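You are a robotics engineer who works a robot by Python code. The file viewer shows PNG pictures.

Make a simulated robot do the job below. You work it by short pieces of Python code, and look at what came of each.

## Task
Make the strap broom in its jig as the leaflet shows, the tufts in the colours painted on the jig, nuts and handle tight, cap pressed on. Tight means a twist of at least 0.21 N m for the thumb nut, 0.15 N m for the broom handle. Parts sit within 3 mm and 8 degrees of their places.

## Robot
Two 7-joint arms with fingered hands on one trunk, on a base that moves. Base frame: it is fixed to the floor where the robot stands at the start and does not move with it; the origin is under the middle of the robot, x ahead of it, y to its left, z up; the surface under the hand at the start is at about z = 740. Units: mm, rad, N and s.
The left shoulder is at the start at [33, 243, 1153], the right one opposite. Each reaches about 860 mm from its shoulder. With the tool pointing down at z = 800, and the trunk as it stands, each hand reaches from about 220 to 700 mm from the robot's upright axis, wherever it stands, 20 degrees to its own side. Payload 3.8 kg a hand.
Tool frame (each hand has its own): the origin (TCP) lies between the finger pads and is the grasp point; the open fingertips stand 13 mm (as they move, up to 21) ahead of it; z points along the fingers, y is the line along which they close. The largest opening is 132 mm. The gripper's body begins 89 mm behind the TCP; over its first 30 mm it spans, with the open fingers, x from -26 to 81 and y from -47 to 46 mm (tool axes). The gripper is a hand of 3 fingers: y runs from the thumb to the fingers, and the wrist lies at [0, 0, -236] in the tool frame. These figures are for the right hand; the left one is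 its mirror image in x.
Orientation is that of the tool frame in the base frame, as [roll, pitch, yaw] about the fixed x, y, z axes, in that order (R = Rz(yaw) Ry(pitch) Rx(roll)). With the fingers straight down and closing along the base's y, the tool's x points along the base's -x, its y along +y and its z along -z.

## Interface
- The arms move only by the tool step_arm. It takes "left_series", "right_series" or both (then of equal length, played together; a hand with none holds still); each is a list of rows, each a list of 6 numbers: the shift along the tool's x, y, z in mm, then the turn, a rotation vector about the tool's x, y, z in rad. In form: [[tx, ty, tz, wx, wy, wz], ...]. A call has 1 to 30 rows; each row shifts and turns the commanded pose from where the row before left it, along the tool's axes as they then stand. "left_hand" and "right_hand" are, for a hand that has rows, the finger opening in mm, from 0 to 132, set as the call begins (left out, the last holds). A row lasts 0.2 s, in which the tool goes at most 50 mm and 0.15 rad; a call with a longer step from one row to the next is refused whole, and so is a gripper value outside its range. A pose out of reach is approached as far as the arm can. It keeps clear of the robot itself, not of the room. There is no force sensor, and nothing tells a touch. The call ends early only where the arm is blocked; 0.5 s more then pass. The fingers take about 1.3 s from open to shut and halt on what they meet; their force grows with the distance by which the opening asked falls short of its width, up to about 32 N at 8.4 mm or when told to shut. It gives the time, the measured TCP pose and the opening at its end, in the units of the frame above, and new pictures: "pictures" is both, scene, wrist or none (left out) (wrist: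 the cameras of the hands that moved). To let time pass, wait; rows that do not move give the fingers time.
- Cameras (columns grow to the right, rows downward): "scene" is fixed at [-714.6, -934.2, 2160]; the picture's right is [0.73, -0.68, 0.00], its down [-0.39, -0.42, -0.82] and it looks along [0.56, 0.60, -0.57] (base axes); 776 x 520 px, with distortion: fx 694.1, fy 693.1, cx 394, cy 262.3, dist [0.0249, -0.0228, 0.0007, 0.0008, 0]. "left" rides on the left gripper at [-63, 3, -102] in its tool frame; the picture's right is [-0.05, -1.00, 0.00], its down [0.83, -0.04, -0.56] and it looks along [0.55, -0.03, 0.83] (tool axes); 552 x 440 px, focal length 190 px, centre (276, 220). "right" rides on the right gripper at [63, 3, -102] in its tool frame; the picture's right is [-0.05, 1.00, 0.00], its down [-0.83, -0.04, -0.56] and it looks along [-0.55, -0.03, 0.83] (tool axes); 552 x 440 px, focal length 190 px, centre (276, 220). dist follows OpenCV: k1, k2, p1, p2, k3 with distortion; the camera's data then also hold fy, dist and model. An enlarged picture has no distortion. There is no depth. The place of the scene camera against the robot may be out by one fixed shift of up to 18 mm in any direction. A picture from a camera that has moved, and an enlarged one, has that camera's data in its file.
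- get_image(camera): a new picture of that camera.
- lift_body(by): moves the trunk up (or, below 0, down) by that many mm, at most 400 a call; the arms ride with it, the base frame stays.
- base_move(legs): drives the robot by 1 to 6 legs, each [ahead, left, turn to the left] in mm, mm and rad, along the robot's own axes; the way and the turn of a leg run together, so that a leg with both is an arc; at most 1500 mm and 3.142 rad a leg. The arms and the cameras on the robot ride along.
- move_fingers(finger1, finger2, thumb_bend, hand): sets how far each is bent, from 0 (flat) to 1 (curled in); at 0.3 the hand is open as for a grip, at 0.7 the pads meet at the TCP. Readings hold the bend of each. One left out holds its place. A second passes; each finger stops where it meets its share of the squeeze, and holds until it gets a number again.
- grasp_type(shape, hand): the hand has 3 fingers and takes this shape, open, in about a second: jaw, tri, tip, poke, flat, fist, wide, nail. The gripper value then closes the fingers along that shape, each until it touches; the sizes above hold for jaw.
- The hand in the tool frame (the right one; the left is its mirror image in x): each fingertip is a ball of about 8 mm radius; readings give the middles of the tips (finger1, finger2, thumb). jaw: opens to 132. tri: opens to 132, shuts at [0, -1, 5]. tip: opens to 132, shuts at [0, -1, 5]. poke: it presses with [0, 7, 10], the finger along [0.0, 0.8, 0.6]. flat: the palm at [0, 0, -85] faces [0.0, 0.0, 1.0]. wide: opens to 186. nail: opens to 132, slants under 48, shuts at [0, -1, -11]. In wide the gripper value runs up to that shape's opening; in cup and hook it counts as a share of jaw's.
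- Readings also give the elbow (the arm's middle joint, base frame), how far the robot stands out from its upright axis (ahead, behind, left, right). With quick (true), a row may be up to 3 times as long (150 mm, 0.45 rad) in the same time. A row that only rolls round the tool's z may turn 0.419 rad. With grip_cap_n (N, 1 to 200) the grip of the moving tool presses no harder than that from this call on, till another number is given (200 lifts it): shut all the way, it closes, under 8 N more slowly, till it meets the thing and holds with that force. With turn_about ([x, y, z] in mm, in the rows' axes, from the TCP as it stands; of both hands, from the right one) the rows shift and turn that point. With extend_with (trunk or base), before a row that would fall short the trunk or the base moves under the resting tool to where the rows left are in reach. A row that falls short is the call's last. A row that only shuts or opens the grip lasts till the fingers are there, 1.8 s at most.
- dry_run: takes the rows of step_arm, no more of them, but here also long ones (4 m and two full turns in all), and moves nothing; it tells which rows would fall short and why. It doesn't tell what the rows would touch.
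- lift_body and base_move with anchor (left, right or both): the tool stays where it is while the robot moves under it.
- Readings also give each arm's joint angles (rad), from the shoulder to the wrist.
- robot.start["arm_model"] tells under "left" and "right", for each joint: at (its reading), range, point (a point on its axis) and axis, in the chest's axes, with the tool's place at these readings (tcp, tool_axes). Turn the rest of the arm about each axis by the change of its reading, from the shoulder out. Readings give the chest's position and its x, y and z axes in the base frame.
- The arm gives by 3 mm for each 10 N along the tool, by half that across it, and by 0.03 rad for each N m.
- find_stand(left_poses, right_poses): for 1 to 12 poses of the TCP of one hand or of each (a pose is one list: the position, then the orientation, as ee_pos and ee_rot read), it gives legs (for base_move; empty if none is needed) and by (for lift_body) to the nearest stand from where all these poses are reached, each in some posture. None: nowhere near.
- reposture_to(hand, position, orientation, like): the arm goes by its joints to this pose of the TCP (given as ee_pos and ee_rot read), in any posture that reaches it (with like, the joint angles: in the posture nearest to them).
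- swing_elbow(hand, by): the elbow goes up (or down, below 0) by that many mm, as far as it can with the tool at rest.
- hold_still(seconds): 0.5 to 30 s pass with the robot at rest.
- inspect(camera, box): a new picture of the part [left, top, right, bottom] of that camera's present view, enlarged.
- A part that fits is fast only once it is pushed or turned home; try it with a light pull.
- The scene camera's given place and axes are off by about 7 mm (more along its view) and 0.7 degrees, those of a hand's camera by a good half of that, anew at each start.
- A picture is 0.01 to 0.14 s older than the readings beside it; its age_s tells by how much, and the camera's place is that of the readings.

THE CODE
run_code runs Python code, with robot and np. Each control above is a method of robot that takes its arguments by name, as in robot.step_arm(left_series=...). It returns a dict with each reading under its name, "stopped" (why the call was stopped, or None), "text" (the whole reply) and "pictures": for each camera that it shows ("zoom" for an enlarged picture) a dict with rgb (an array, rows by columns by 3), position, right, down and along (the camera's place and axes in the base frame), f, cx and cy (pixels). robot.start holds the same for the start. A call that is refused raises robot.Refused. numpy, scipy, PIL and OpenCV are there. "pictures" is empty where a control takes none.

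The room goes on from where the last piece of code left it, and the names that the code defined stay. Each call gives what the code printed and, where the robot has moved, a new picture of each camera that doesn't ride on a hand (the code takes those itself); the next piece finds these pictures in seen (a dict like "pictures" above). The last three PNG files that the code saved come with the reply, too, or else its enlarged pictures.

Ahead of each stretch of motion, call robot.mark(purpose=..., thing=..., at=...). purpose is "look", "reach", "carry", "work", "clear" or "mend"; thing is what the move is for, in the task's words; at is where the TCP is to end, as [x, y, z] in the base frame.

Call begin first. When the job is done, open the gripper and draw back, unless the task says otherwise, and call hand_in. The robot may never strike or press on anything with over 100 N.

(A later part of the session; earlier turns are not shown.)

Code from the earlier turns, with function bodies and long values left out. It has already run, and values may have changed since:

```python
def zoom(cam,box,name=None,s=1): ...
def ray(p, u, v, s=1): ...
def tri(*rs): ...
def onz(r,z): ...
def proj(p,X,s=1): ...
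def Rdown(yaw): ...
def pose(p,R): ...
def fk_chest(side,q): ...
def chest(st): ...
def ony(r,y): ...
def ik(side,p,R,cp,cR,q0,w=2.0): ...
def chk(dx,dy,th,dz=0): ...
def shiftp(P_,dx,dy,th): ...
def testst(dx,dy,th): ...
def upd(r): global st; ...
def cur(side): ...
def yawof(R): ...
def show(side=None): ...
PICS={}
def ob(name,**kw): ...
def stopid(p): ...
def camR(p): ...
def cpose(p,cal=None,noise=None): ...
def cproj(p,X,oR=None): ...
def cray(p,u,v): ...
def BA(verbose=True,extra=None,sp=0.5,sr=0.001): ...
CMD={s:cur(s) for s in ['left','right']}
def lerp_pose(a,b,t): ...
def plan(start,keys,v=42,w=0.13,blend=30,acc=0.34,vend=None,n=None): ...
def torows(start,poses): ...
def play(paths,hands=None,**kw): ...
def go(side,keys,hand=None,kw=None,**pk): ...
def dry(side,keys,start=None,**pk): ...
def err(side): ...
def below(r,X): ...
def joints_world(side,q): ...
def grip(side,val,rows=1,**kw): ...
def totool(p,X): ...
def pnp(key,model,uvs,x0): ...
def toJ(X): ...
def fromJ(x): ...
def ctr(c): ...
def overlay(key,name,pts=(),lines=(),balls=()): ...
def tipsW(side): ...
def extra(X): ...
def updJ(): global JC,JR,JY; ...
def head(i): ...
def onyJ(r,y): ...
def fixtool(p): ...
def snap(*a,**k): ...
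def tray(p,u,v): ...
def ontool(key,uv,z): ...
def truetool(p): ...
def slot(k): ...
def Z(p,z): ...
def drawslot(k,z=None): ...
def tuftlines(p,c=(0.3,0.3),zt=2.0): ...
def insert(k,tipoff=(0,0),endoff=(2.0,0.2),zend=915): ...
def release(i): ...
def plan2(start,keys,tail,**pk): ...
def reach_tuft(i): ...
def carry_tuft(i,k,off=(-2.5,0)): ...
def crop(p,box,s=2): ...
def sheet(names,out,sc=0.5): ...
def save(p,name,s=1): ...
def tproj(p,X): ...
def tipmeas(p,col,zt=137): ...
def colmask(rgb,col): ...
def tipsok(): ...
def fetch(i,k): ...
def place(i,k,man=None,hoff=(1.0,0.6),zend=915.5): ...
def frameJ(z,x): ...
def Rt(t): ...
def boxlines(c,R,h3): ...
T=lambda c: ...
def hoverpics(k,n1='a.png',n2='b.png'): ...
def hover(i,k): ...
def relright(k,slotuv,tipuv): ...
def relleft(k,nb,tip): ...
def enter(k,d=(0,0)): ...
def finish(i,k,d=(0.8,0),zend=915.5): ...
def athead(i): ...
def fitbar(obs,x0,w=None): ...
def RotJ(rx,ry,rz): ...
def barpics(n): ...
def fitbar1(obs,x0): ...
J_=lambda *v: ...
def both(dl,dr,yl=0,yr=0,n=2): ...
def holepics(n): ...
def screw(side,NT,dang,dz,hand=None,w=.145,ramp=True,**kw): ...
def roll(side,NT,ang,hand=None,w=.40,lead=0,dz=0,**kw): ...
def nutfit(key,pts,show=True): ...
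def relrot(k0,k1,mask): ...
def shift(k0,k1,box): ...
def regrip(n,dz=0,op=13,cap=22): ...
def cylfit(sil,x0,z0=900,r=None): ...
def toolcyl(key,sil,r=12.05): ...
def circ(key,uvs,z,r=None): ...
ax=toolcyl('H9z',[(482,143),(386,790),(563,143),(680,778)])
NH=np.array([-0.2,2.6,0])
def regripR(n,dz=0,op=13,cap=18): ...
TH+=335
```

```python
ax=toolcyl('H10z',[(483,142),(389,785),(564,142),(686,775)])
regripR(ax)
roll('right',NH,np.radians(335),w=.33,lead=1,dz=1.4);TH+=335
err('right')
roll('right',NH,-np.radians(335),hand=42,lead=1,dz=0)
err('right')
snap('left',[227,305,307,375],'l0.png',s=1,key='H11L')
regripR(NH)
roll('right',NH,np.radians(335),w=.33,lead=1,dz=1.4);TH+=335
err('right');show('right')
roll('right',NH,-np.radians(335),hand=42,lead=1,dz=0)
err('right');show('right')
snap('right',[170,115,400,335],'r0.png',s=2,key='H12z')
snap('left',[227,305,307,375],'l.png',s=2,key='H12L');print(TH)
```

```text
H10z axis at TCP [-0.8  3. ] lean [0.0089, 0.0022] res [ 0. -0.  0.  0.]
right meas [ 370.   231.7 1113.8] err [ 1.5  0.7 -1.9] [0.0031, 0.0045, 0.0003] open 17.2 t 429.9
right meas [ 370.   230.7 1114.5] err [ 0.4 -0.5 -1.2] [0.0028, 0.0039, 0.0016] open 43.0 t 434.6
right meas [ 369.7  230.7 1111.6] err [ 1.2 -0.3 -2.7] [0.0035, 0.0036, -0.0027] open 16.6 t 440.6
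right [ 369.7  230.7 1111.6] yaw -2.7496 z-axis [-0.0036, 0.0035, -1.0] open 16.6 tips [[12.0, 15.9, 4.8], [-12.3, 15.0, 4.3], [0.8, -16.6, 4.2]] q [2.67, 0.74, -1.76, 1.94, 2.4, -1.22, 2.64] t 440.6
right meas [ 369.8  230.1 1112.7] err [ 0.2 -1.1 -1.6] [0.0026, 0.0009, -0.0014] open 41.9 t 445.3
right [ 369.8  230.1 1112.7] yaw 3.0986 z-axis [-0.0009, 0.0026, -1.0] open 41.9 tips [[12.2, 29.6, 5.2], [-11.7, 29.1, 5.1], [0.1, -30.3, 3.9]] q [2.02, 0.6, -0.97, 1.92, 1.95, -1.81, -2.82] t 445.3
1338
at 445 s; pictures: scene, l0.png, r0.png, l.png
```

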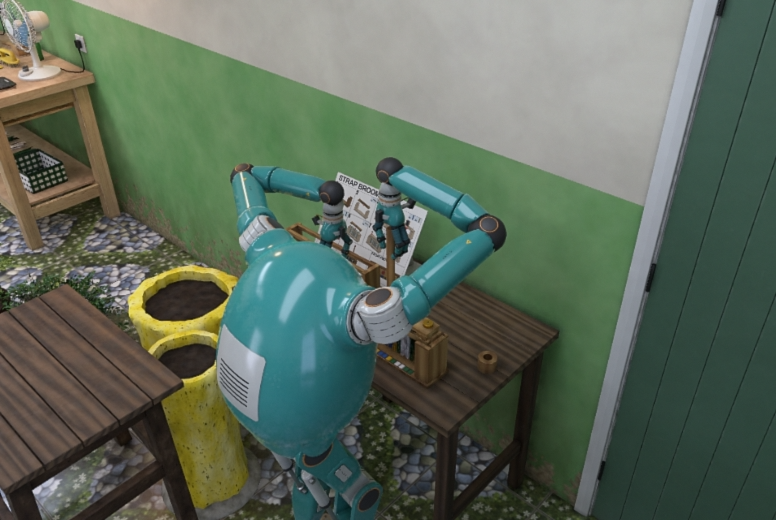

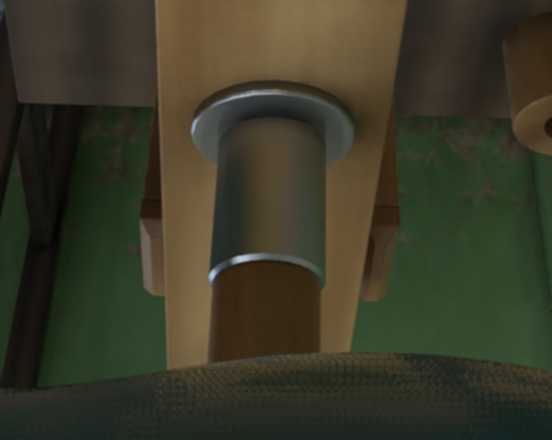

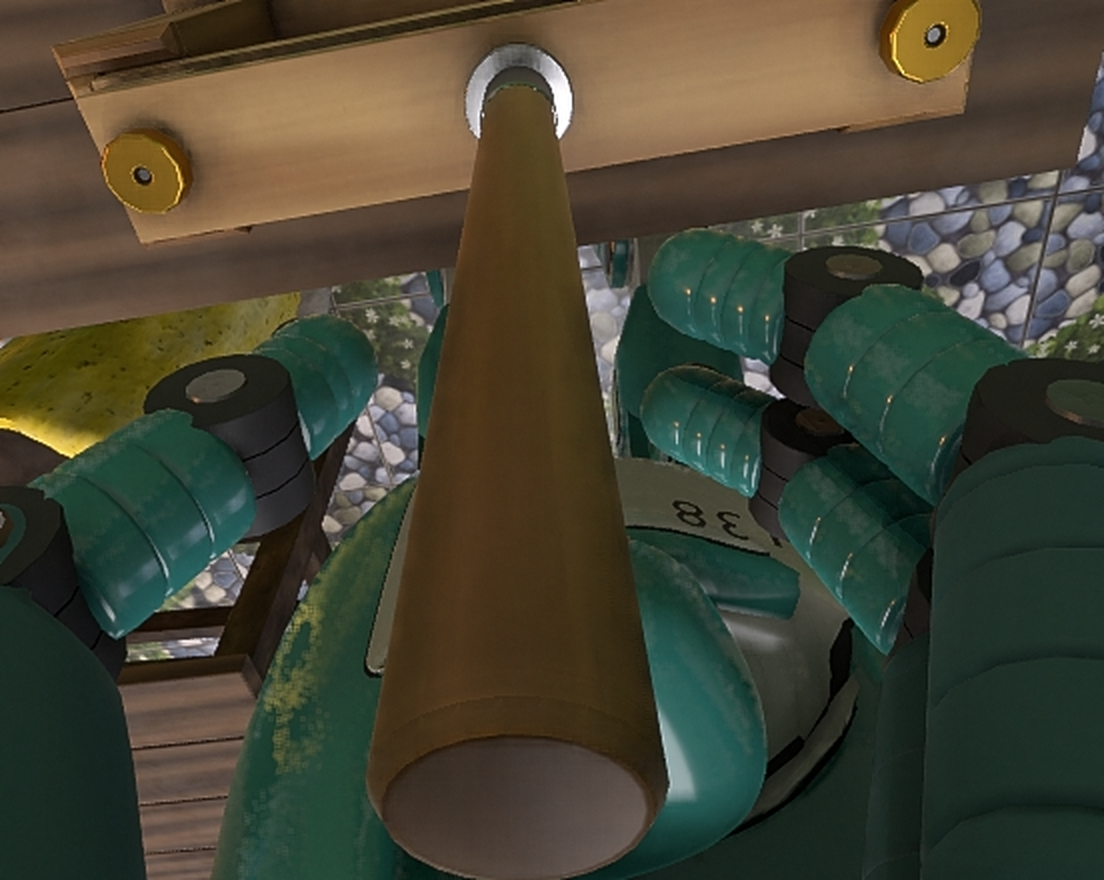

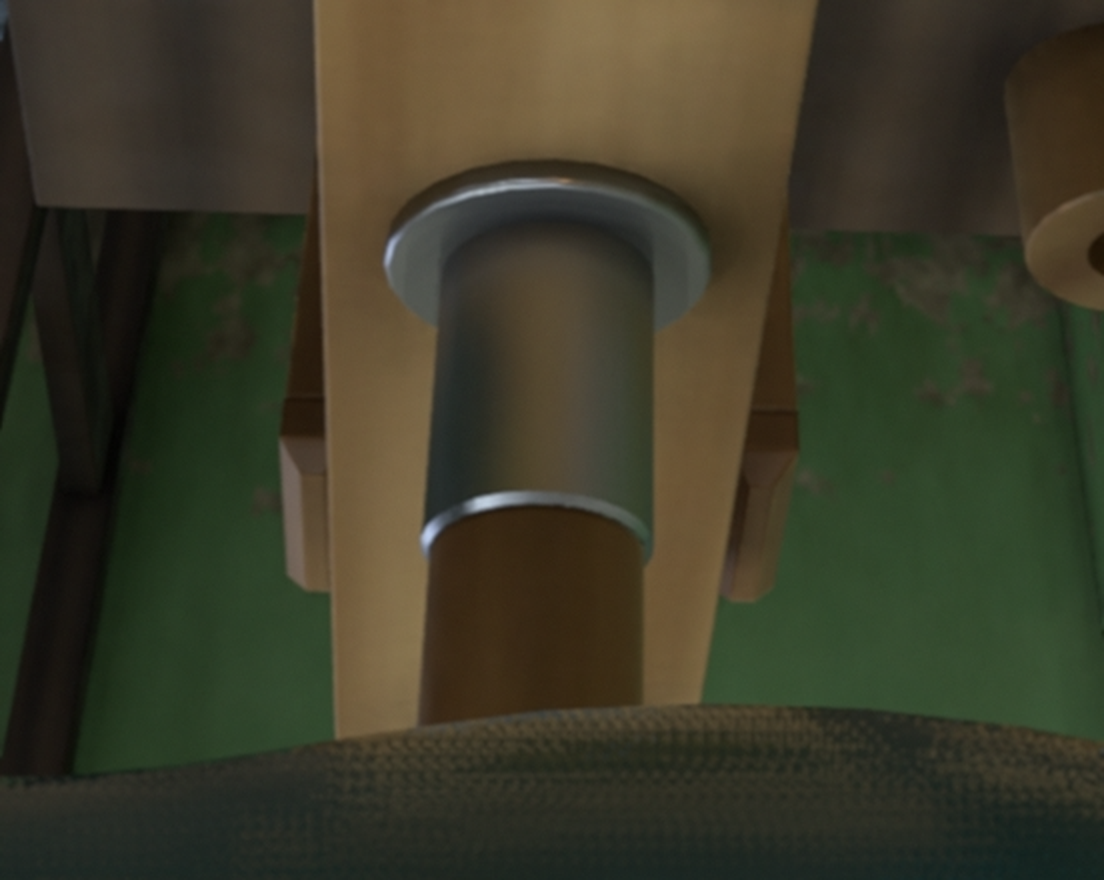

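```python
ax=toolcyl('H12z',[(478,142),(367,785),(560,142),(667,775)])
NH=np.array([0.2,2.6,0])
regripR(ax,op=10,cap=26)
err('right');show('right')
snap('right',[238,268,334,348],'t0.png',s=2,key='H13t')
roll('right',NH,np.radians(190),w=.24,lead=1,dz=1.0);TH+=190
err('right');show('right')
snap('right',[238,268,334,348],'t1.png',s=2,key='H14t')
snap('left',[227,305,307,375],'l.png',s=2,key='H14L');print(TH)
```

```text
H12z axis at TCP [-0.1  1.5] lean [0.0097, 0.0039] res [-0.  0.  0.  0.]
right meas [ 370.3  230.7 1112. ] err [ 0.9 -1.6 -2.3] [0.0026, 0.0009, -0.0054] open 17.6 t 446.6
right [ 370.3  230.7 1112. ] yaw 3.0946 z-axis [-0.0009, 0.0026, -1.0] open 17.6 tips [[11.7, 15.7, 5.3], [-12.2, 15.5, 4.0], [0.7, -15.1, 2.5]] q [2.02, 0.59, -0.98, 1.92, 1.94, -1.81, -2.81] t 446.6
right meas [ 370.3  228.6 1112.8] err [ 1.2  1.5 -0.5] [0.0056, 0.0039, -0.0055] open 12.8 t 450.3
right [ 370.3  228.6 1112.8] yaw -0.2216 z-axis [-0.0039, 0.0056, -1.0] open 12.8 tips [[12.1, 1.5, -0.3], [-12.1, 19.4, 6.4], [0.1, -8.7, 0.9]] q [2.39, 0.75, -1.46, 1.94, 2.2, -1.4, 0.28] t 450.3
1528
at 450 s; pictures: scene, t0.png, t1.png, l.png
```

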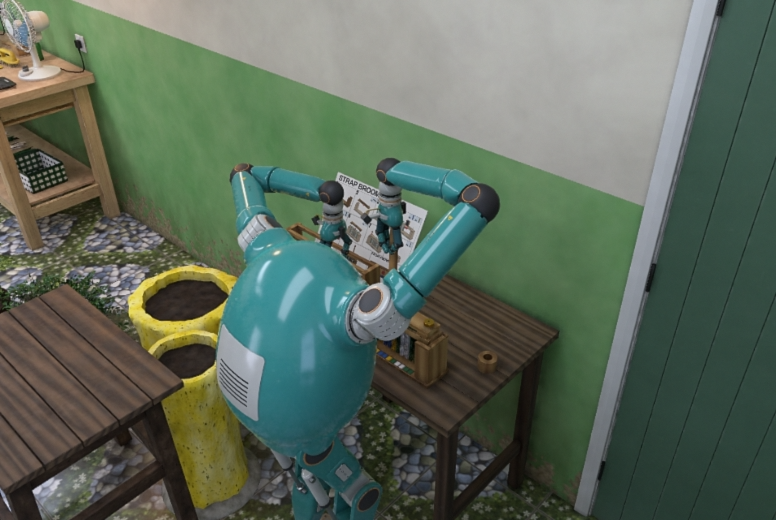

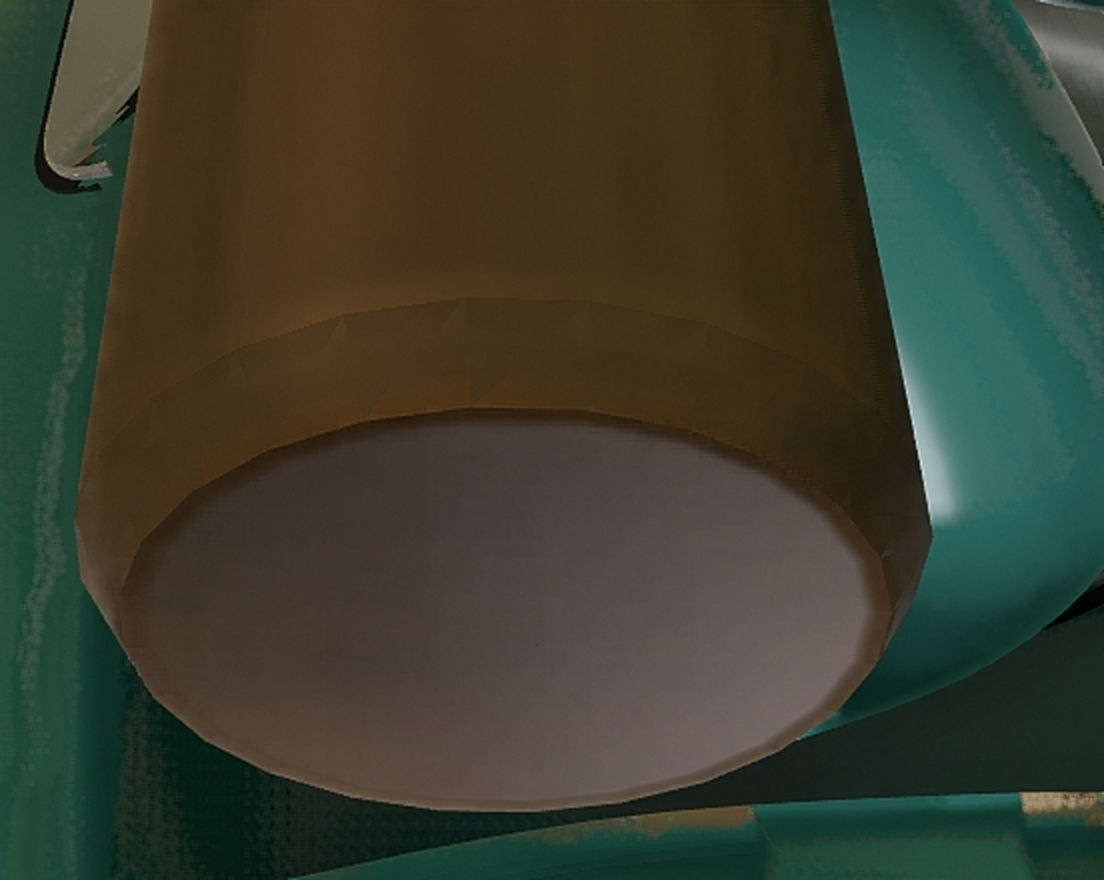

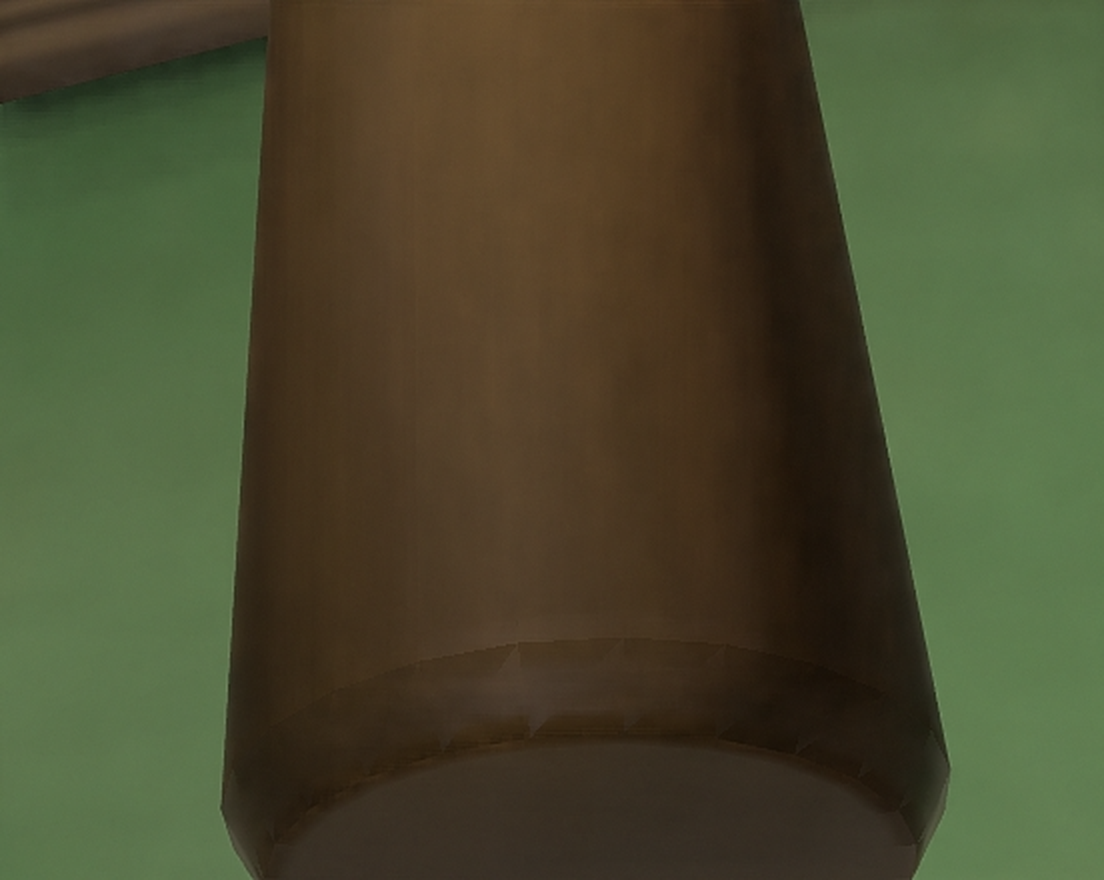

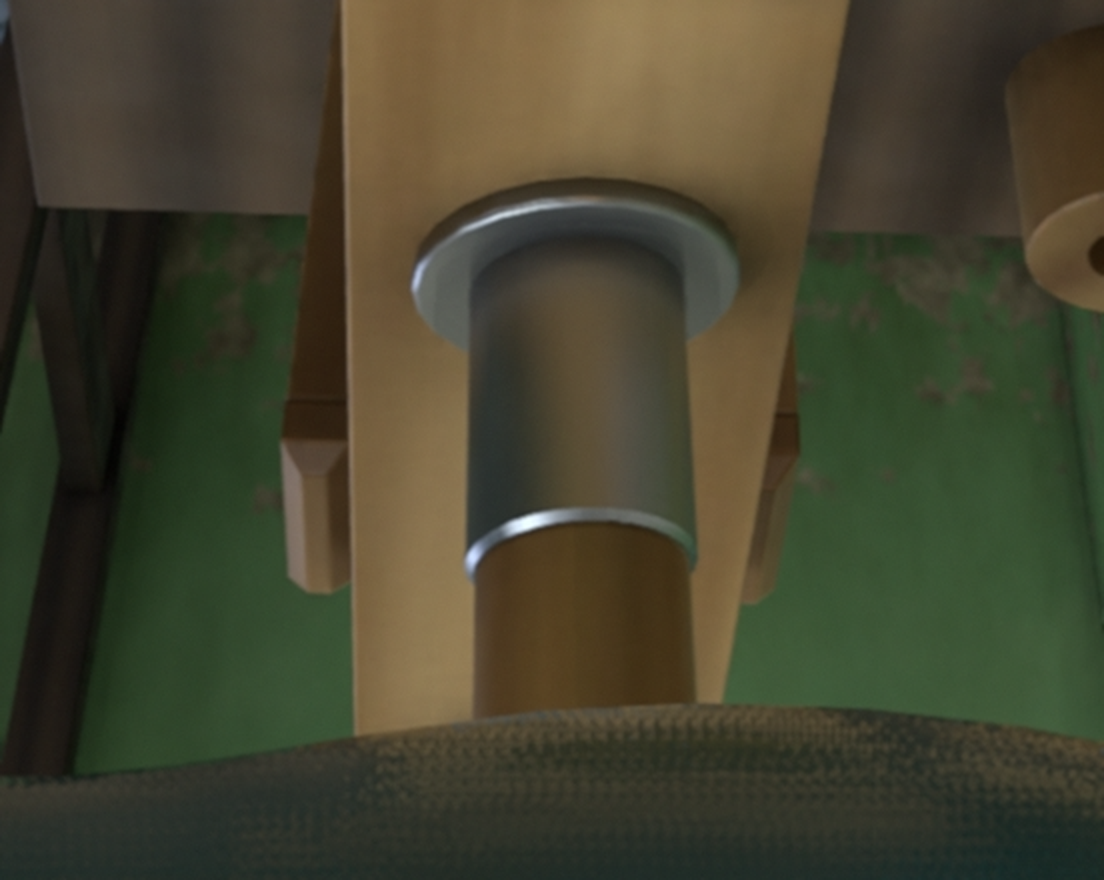

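```python
snap('right',[170,115,400,375],'r0.png',s=2,key='H14z')
snap('left',None,'l.png',s=2,key='H14Lf')
snap('scene',[330,150,490,400],'s.png',s=2,key='H14s')
```

```text
at 450 s; pictures: r0.png, l.png, s.png
```

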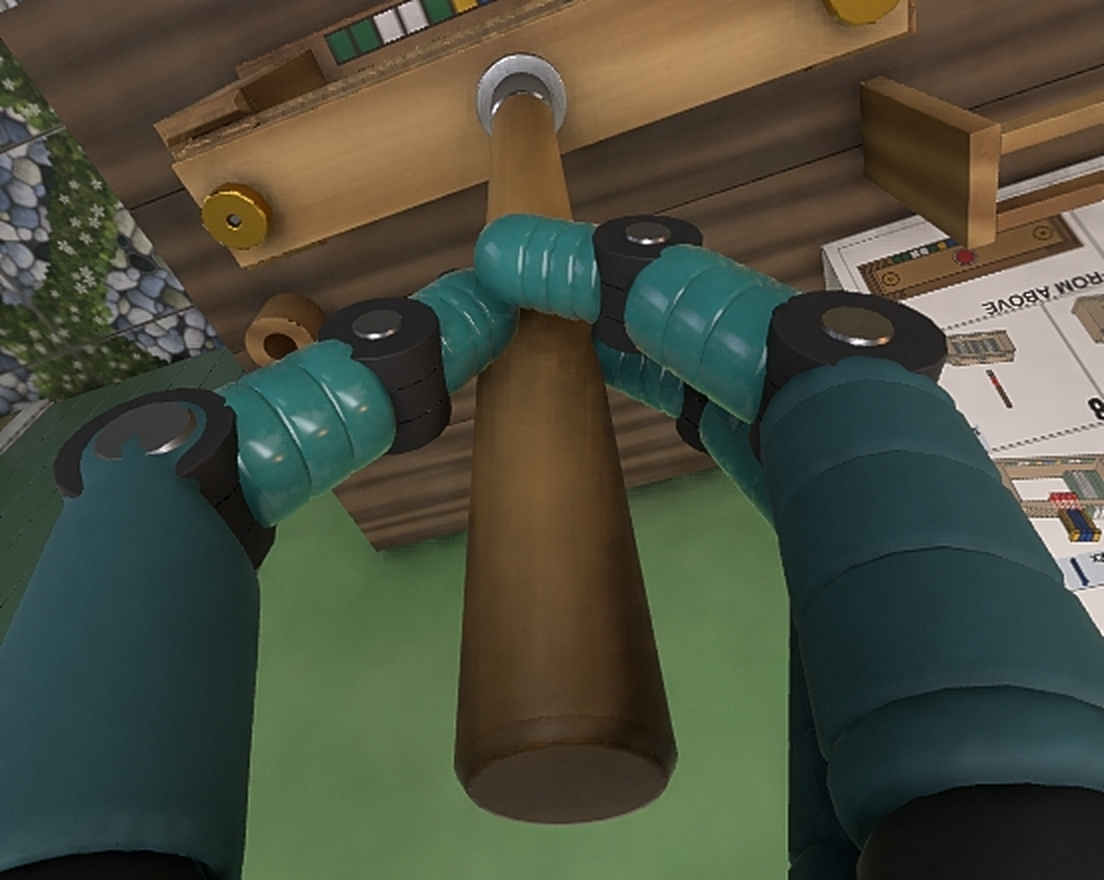

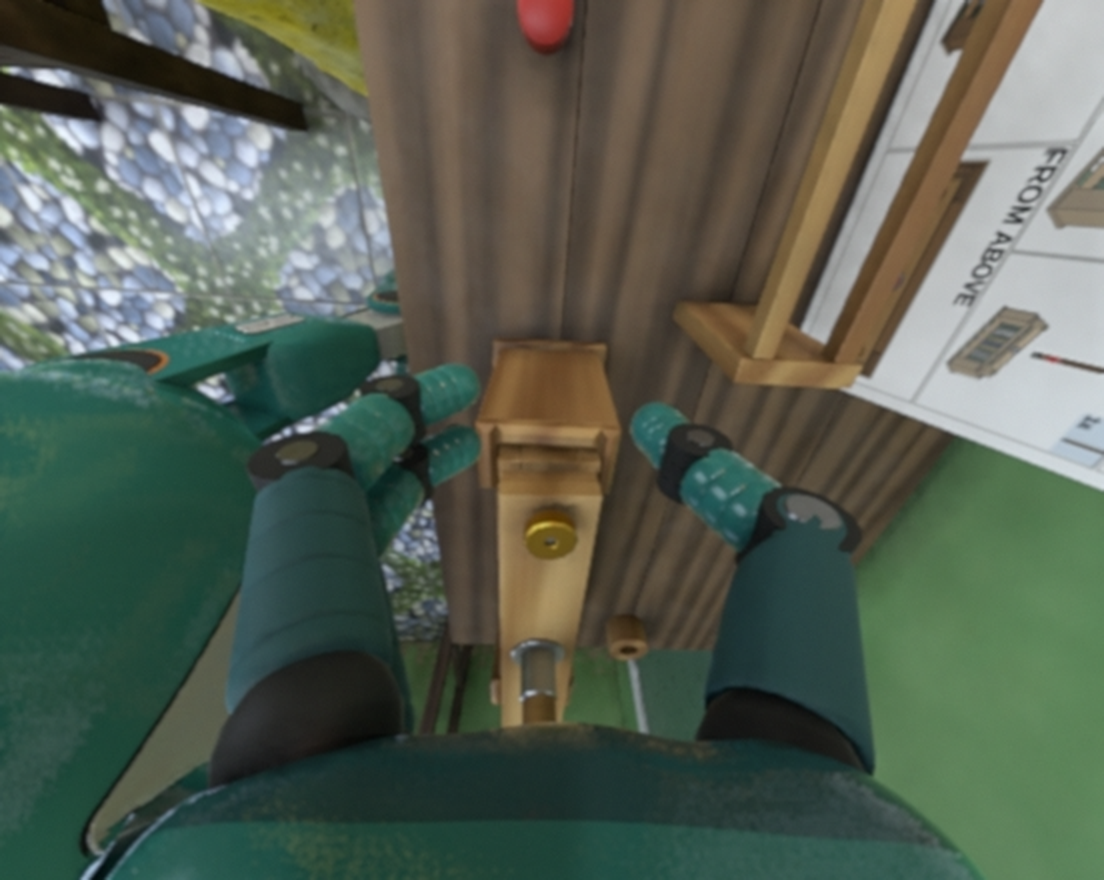

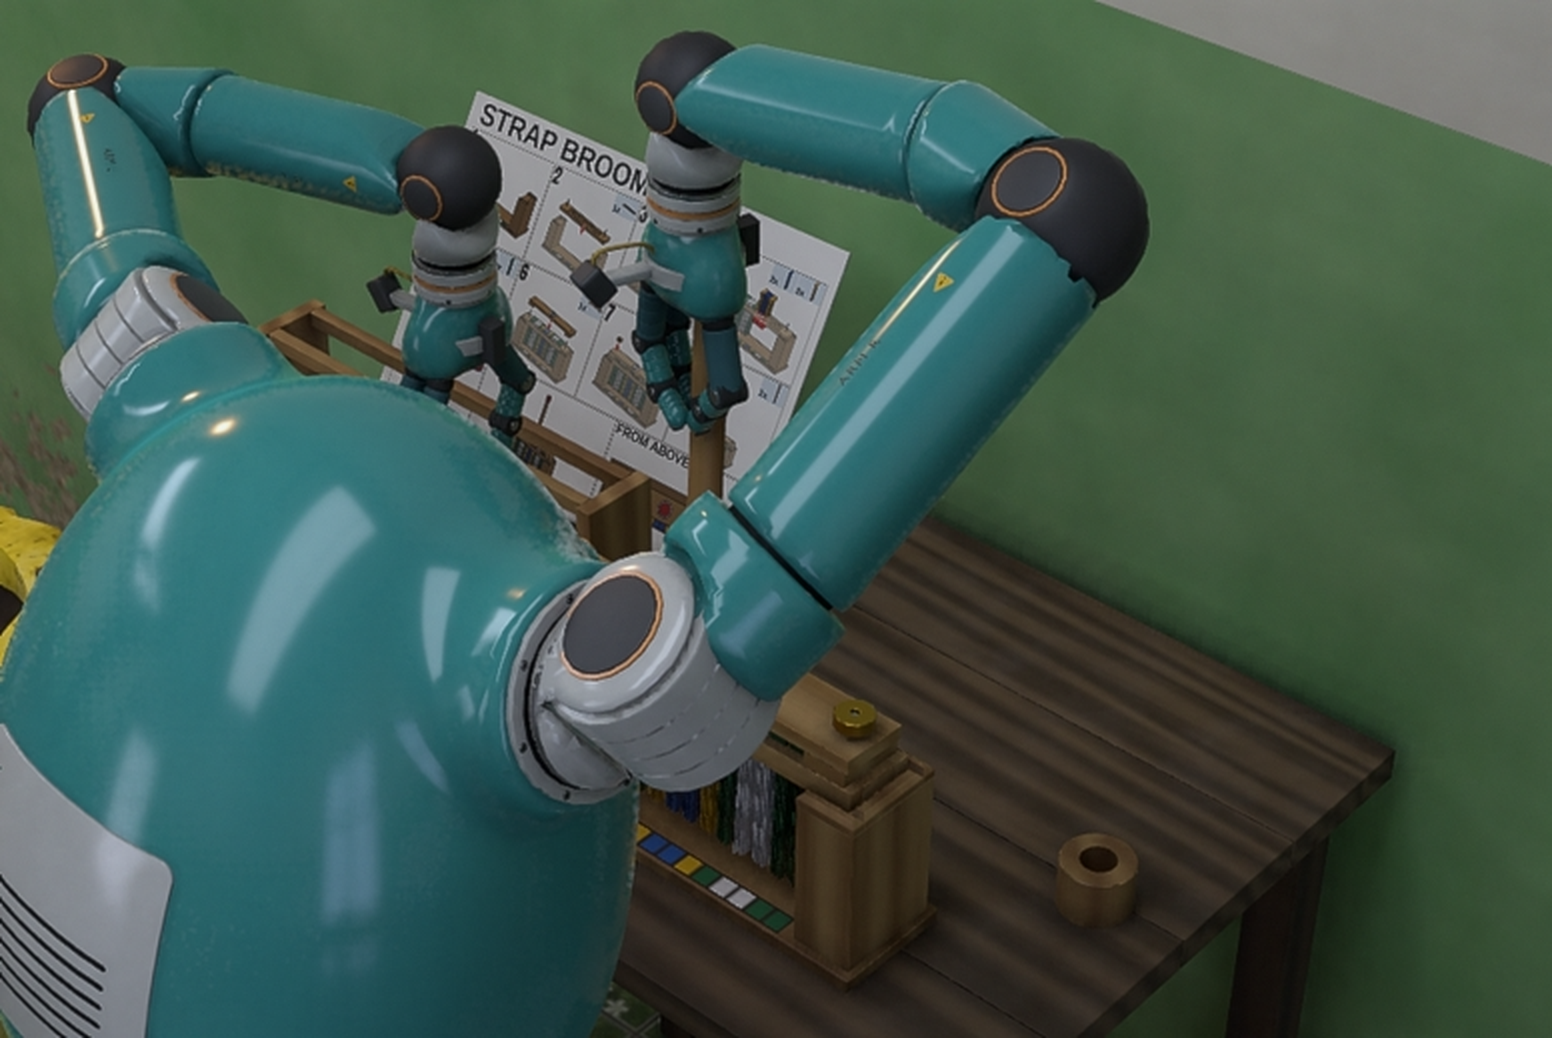

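```python
robot.mark(purpose='mend',thing='broom handle',at=[371,229,1098])
roll('right',NH,-np.radians(110),hand=46,lead=3,dz=0,w=.33)
err('right');show('right')
snap('right',[170,115,400,375],'r0.png',s=2,key='H15z')
snap('left',[227,305,307,375],'l.png',s=2,key='H15L')
snap('scene',[345,180,425,270],'s.png',s=2,key='H15s')
```

```text
right meas [ 372.3  228.3 1112.5] err [ 0.3 -1.9 -0.8] [0.0018, 0.0018, 0.0019] open 46.9 t 454.0
right [ 372.3  228.3 1112.5] yaw 1.7056 z-axis [-0.0018, 0.0018, -1.0] open 46.9 tips [[12.4, 31.3, 4.4], [-12.1, 31.7, 4.5], [0.4, -31.7, 4.4]] q [2.17, 0.68, -1.15, 1.92, 2.04, -1.65, -1.5] t 454.0
at 454 s; pictures: scene, r0.png, l.png, s.png
```

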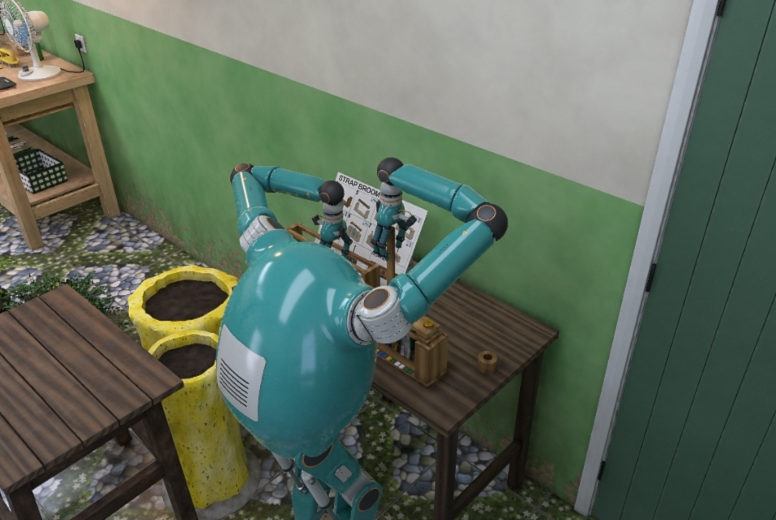

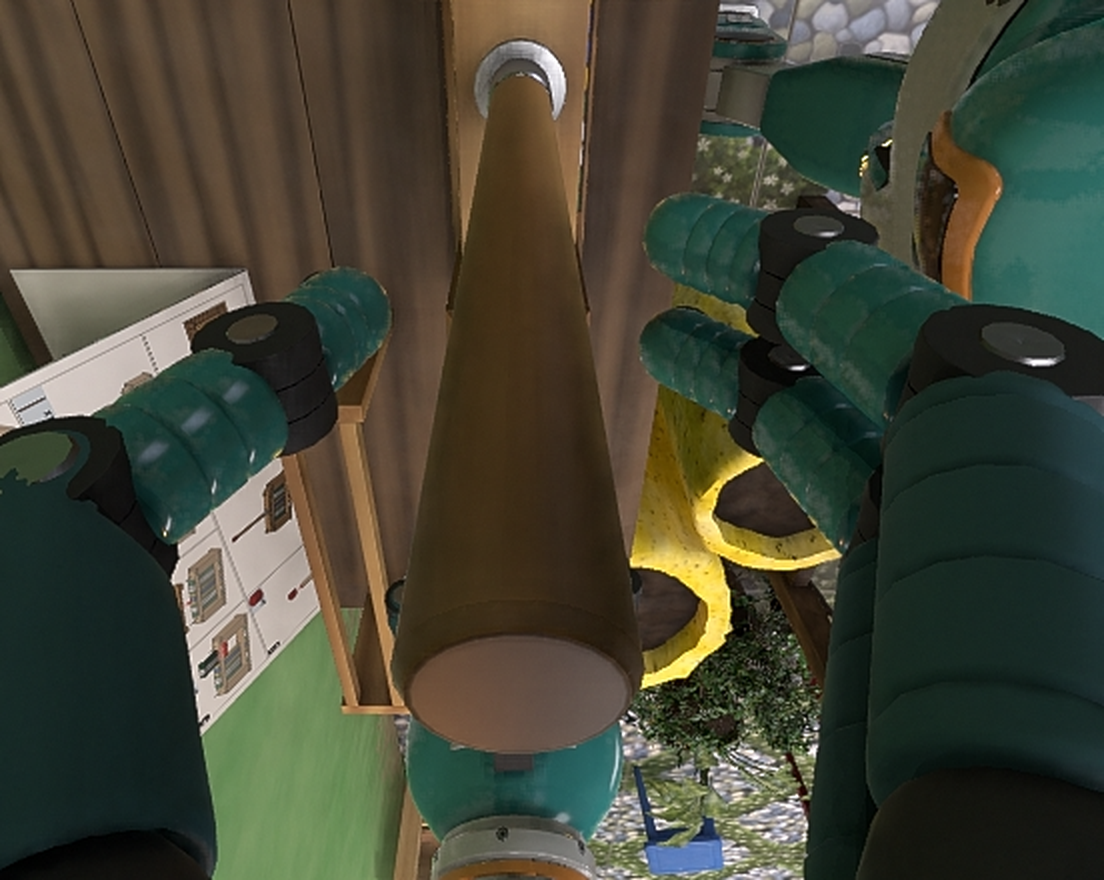

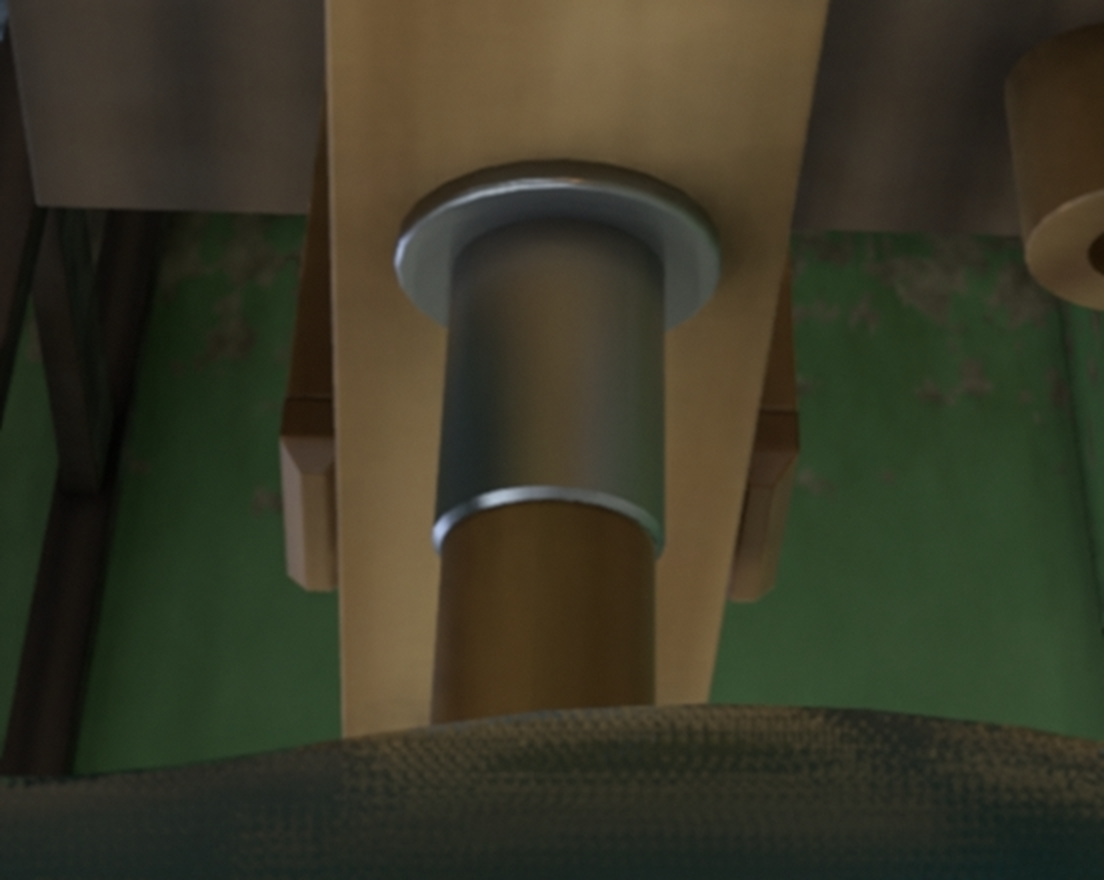

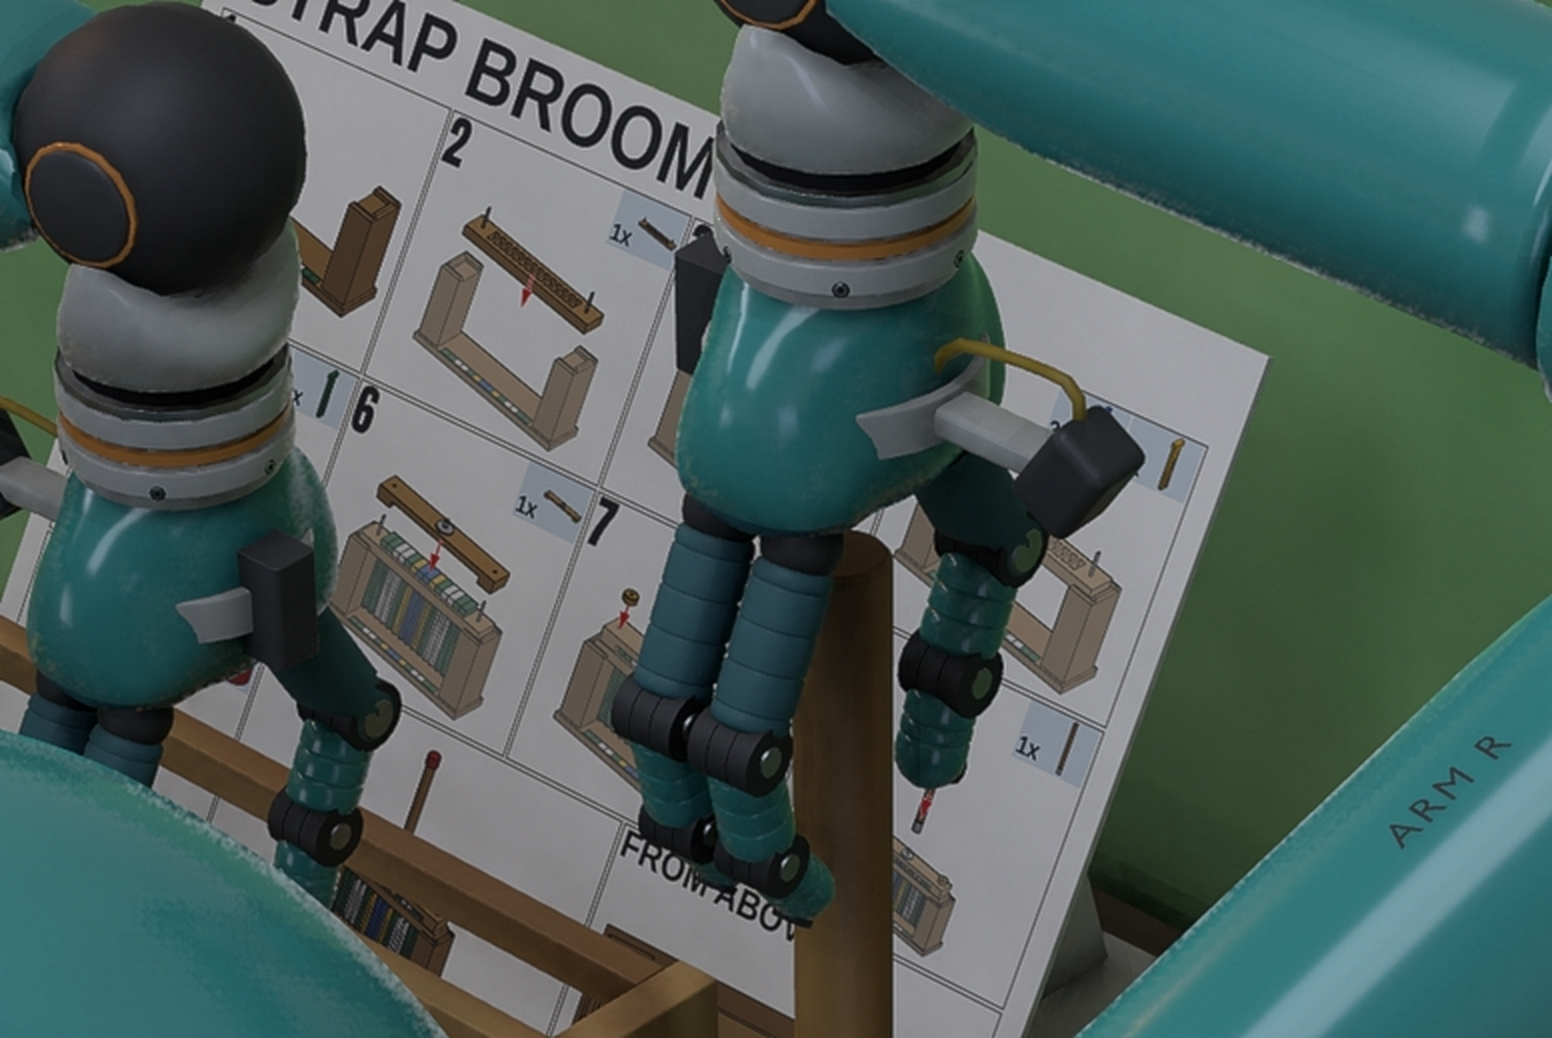

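```python
ax=toolcyl('H15z',[(486,120),(391,668),(555,120),(643,665)])
o,d=tray('H15z',518,694);t_=(ax[0]+ax[2]*-64-o[0])/d[0];top=o+d*t_;print('top in tool',top)
NH=np.array([0.2,2.6,0])
p,R=CMD['right'];t=p+R@np.r_[(ax[:2]-NH[:2]),0]
dz=-(85+top[2]);print(dz)
robot.mark(purpose='mend',thing='broom handle',at=[float(v) for v in t+[0,0,dz-3]])
play({'right':[(p+(t-p)*.6+[0,0,-4],R),(t+[0,0,-10],R),(t+[0,0,dz+5],R),(t+[0,0,dz+1],R),(t+[0,0,dz-2],R),(t+[0,0,dz-3.5],R)]},{'right':36})
err('right');show('right')
snap('right',[170,115,400,415],'r0.png',s=2,key='H16z')
snap('left',[227,305,307,375],'l.png',s=2,key='H16L')
```

```text
H15z axis at TCP [-0.7  0.7] lean [0.0134, 0.0004] res [ 0.  0.  0. -0.]
top in tool [ -1.6   0.7 -66.5]
-18.51237551381689
right meas [ 374.9  229.9 1089.9] err [ 1.1 -1.5 -1.4] [0.0029, 0.001, -0.0031] open 35.3 t 455.4
right [ 374.9  229.9 1089.9] yaw 1.7006 z-axis [-0.001, 0.0029, -1.0] open 35.3 tips [[12.8, 25.9, 5.3], [-11.5, 25.1, 5.2], [0.0, -27.2, 4.3]] q [2.13, 0.67, -1.19, 1.95, 2.0, -1.61, -1.49] t 455.4
at 455 s; pictures: scene, r0.png, l.png
```

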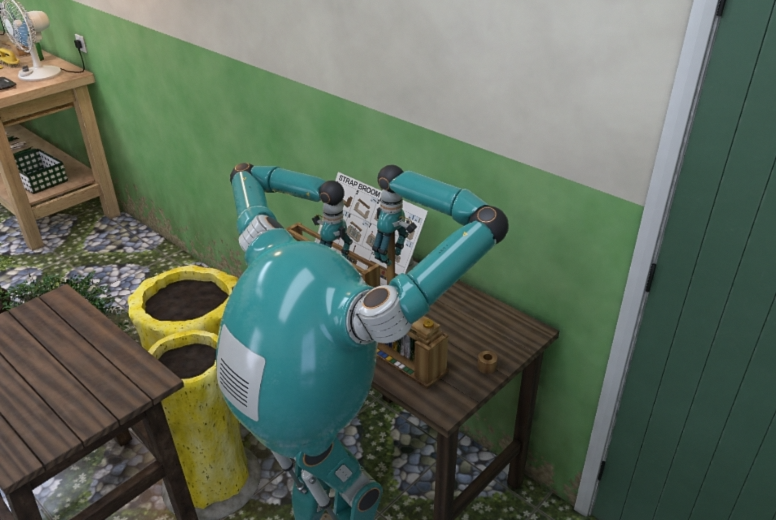

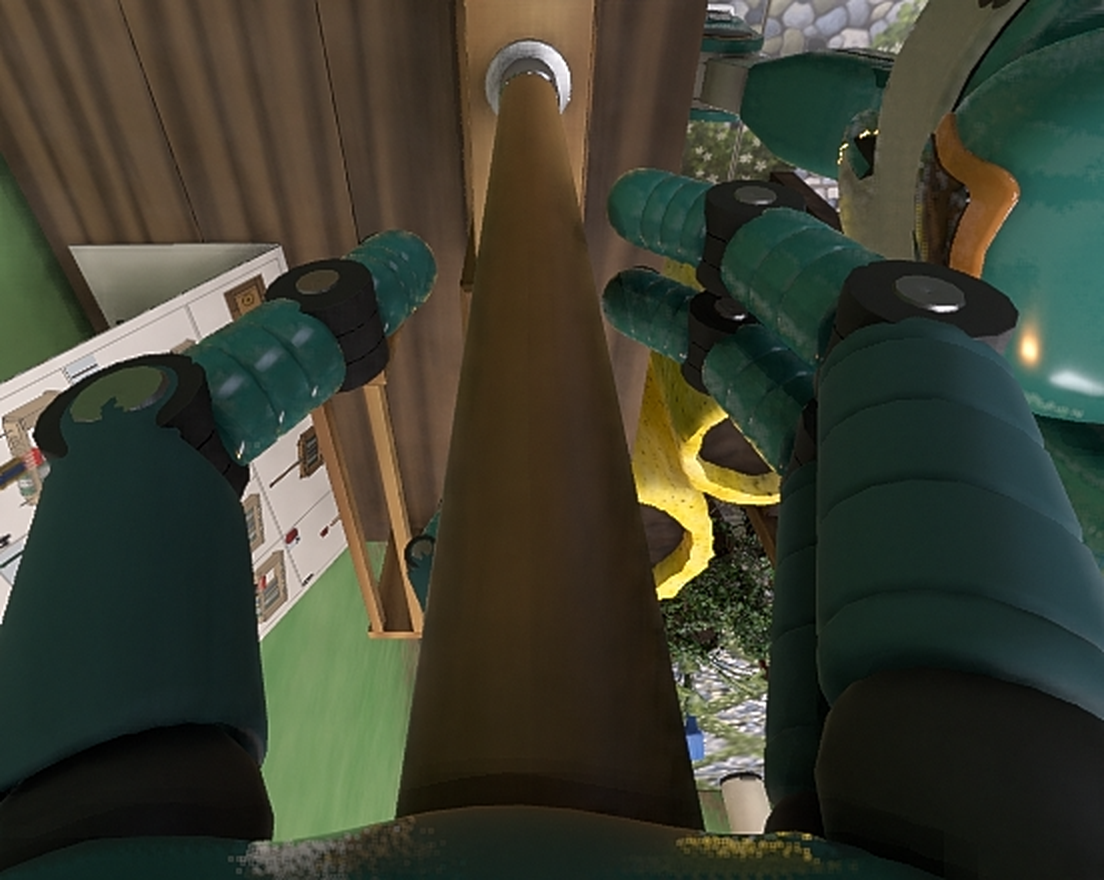

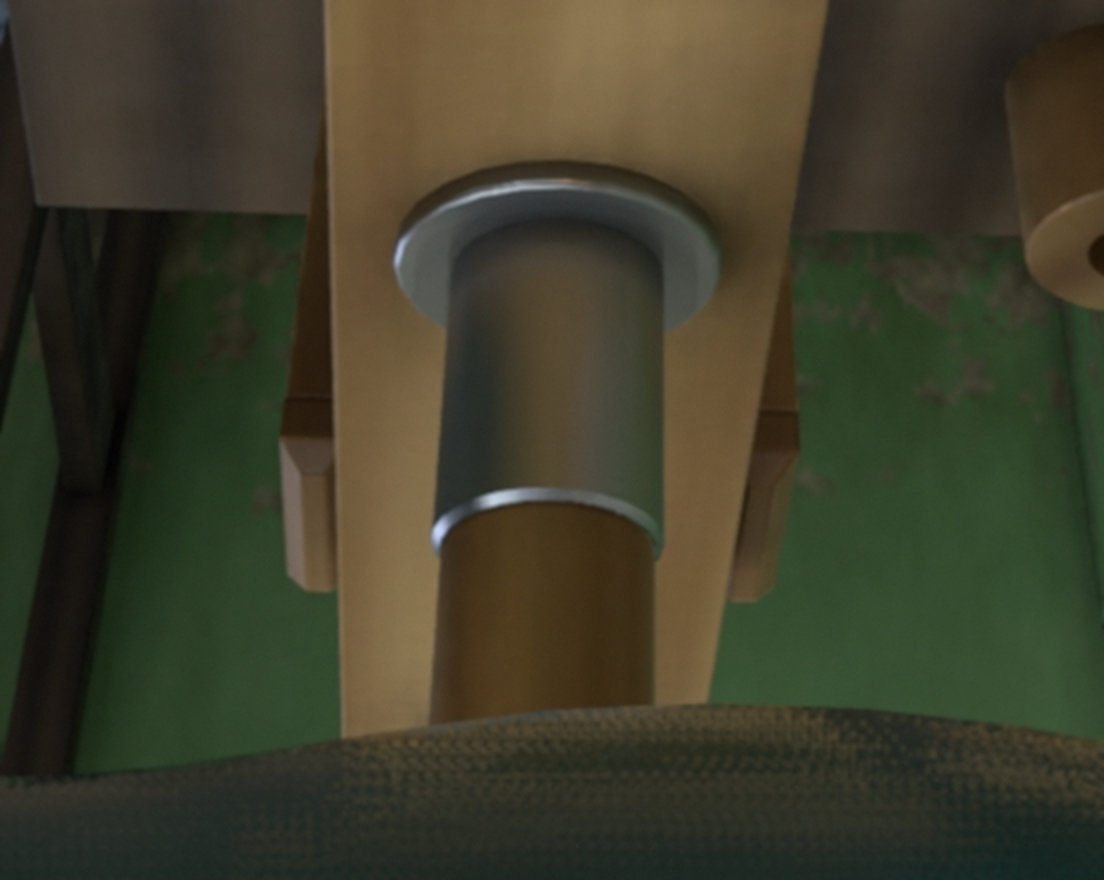

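```python
ax=toolcyl('H16z',[(496,116),(399,800),(560,116),(699,800)])
p,R=CMD['right'];t=p+R@np.r_[(ax[:2]-NH[:2])*np.array([.6,1]),0]
play({'right':[(t+[0,0,-2],R),(t+[0,0,-4],R),(t+[0,0,-6],R)]})
err('right');show('right')
snap('right',[170,115,400,415],'r0.png',s=2,key='H17z')
print(PICS['H16z']['tp'],PICS['H17z']['tp'])
```

```text
H16z axis at TCP [0.  2.5] lean [0.0075, -0.0051] res [ 0.  0. -0. -0.]
right meas [ 374.6  230.7 1089. ] err [ 0.7 -0.8  3.7] [0.0046, 0.0032, -0.0011] open 35.4 t 456.2
right [ 374.6  230.7 1089. ] yaw 1.7026 z-axis [-0.0032, 0.0046, -1.0] open 35.4 tips [[12.8, 25.9, 5.3], [-11.5, 25.1, 5.2], [0.0, -27.2, 4.3]] q [2.12, 0.67, -1.19, 1.96, 1.99, -1.6, -1.49] t 456.2
[ 373.7  228.8 1089.7] [ 371.7  230.1 1088.6]
at 456 s; pictures: scene, r0.png
```

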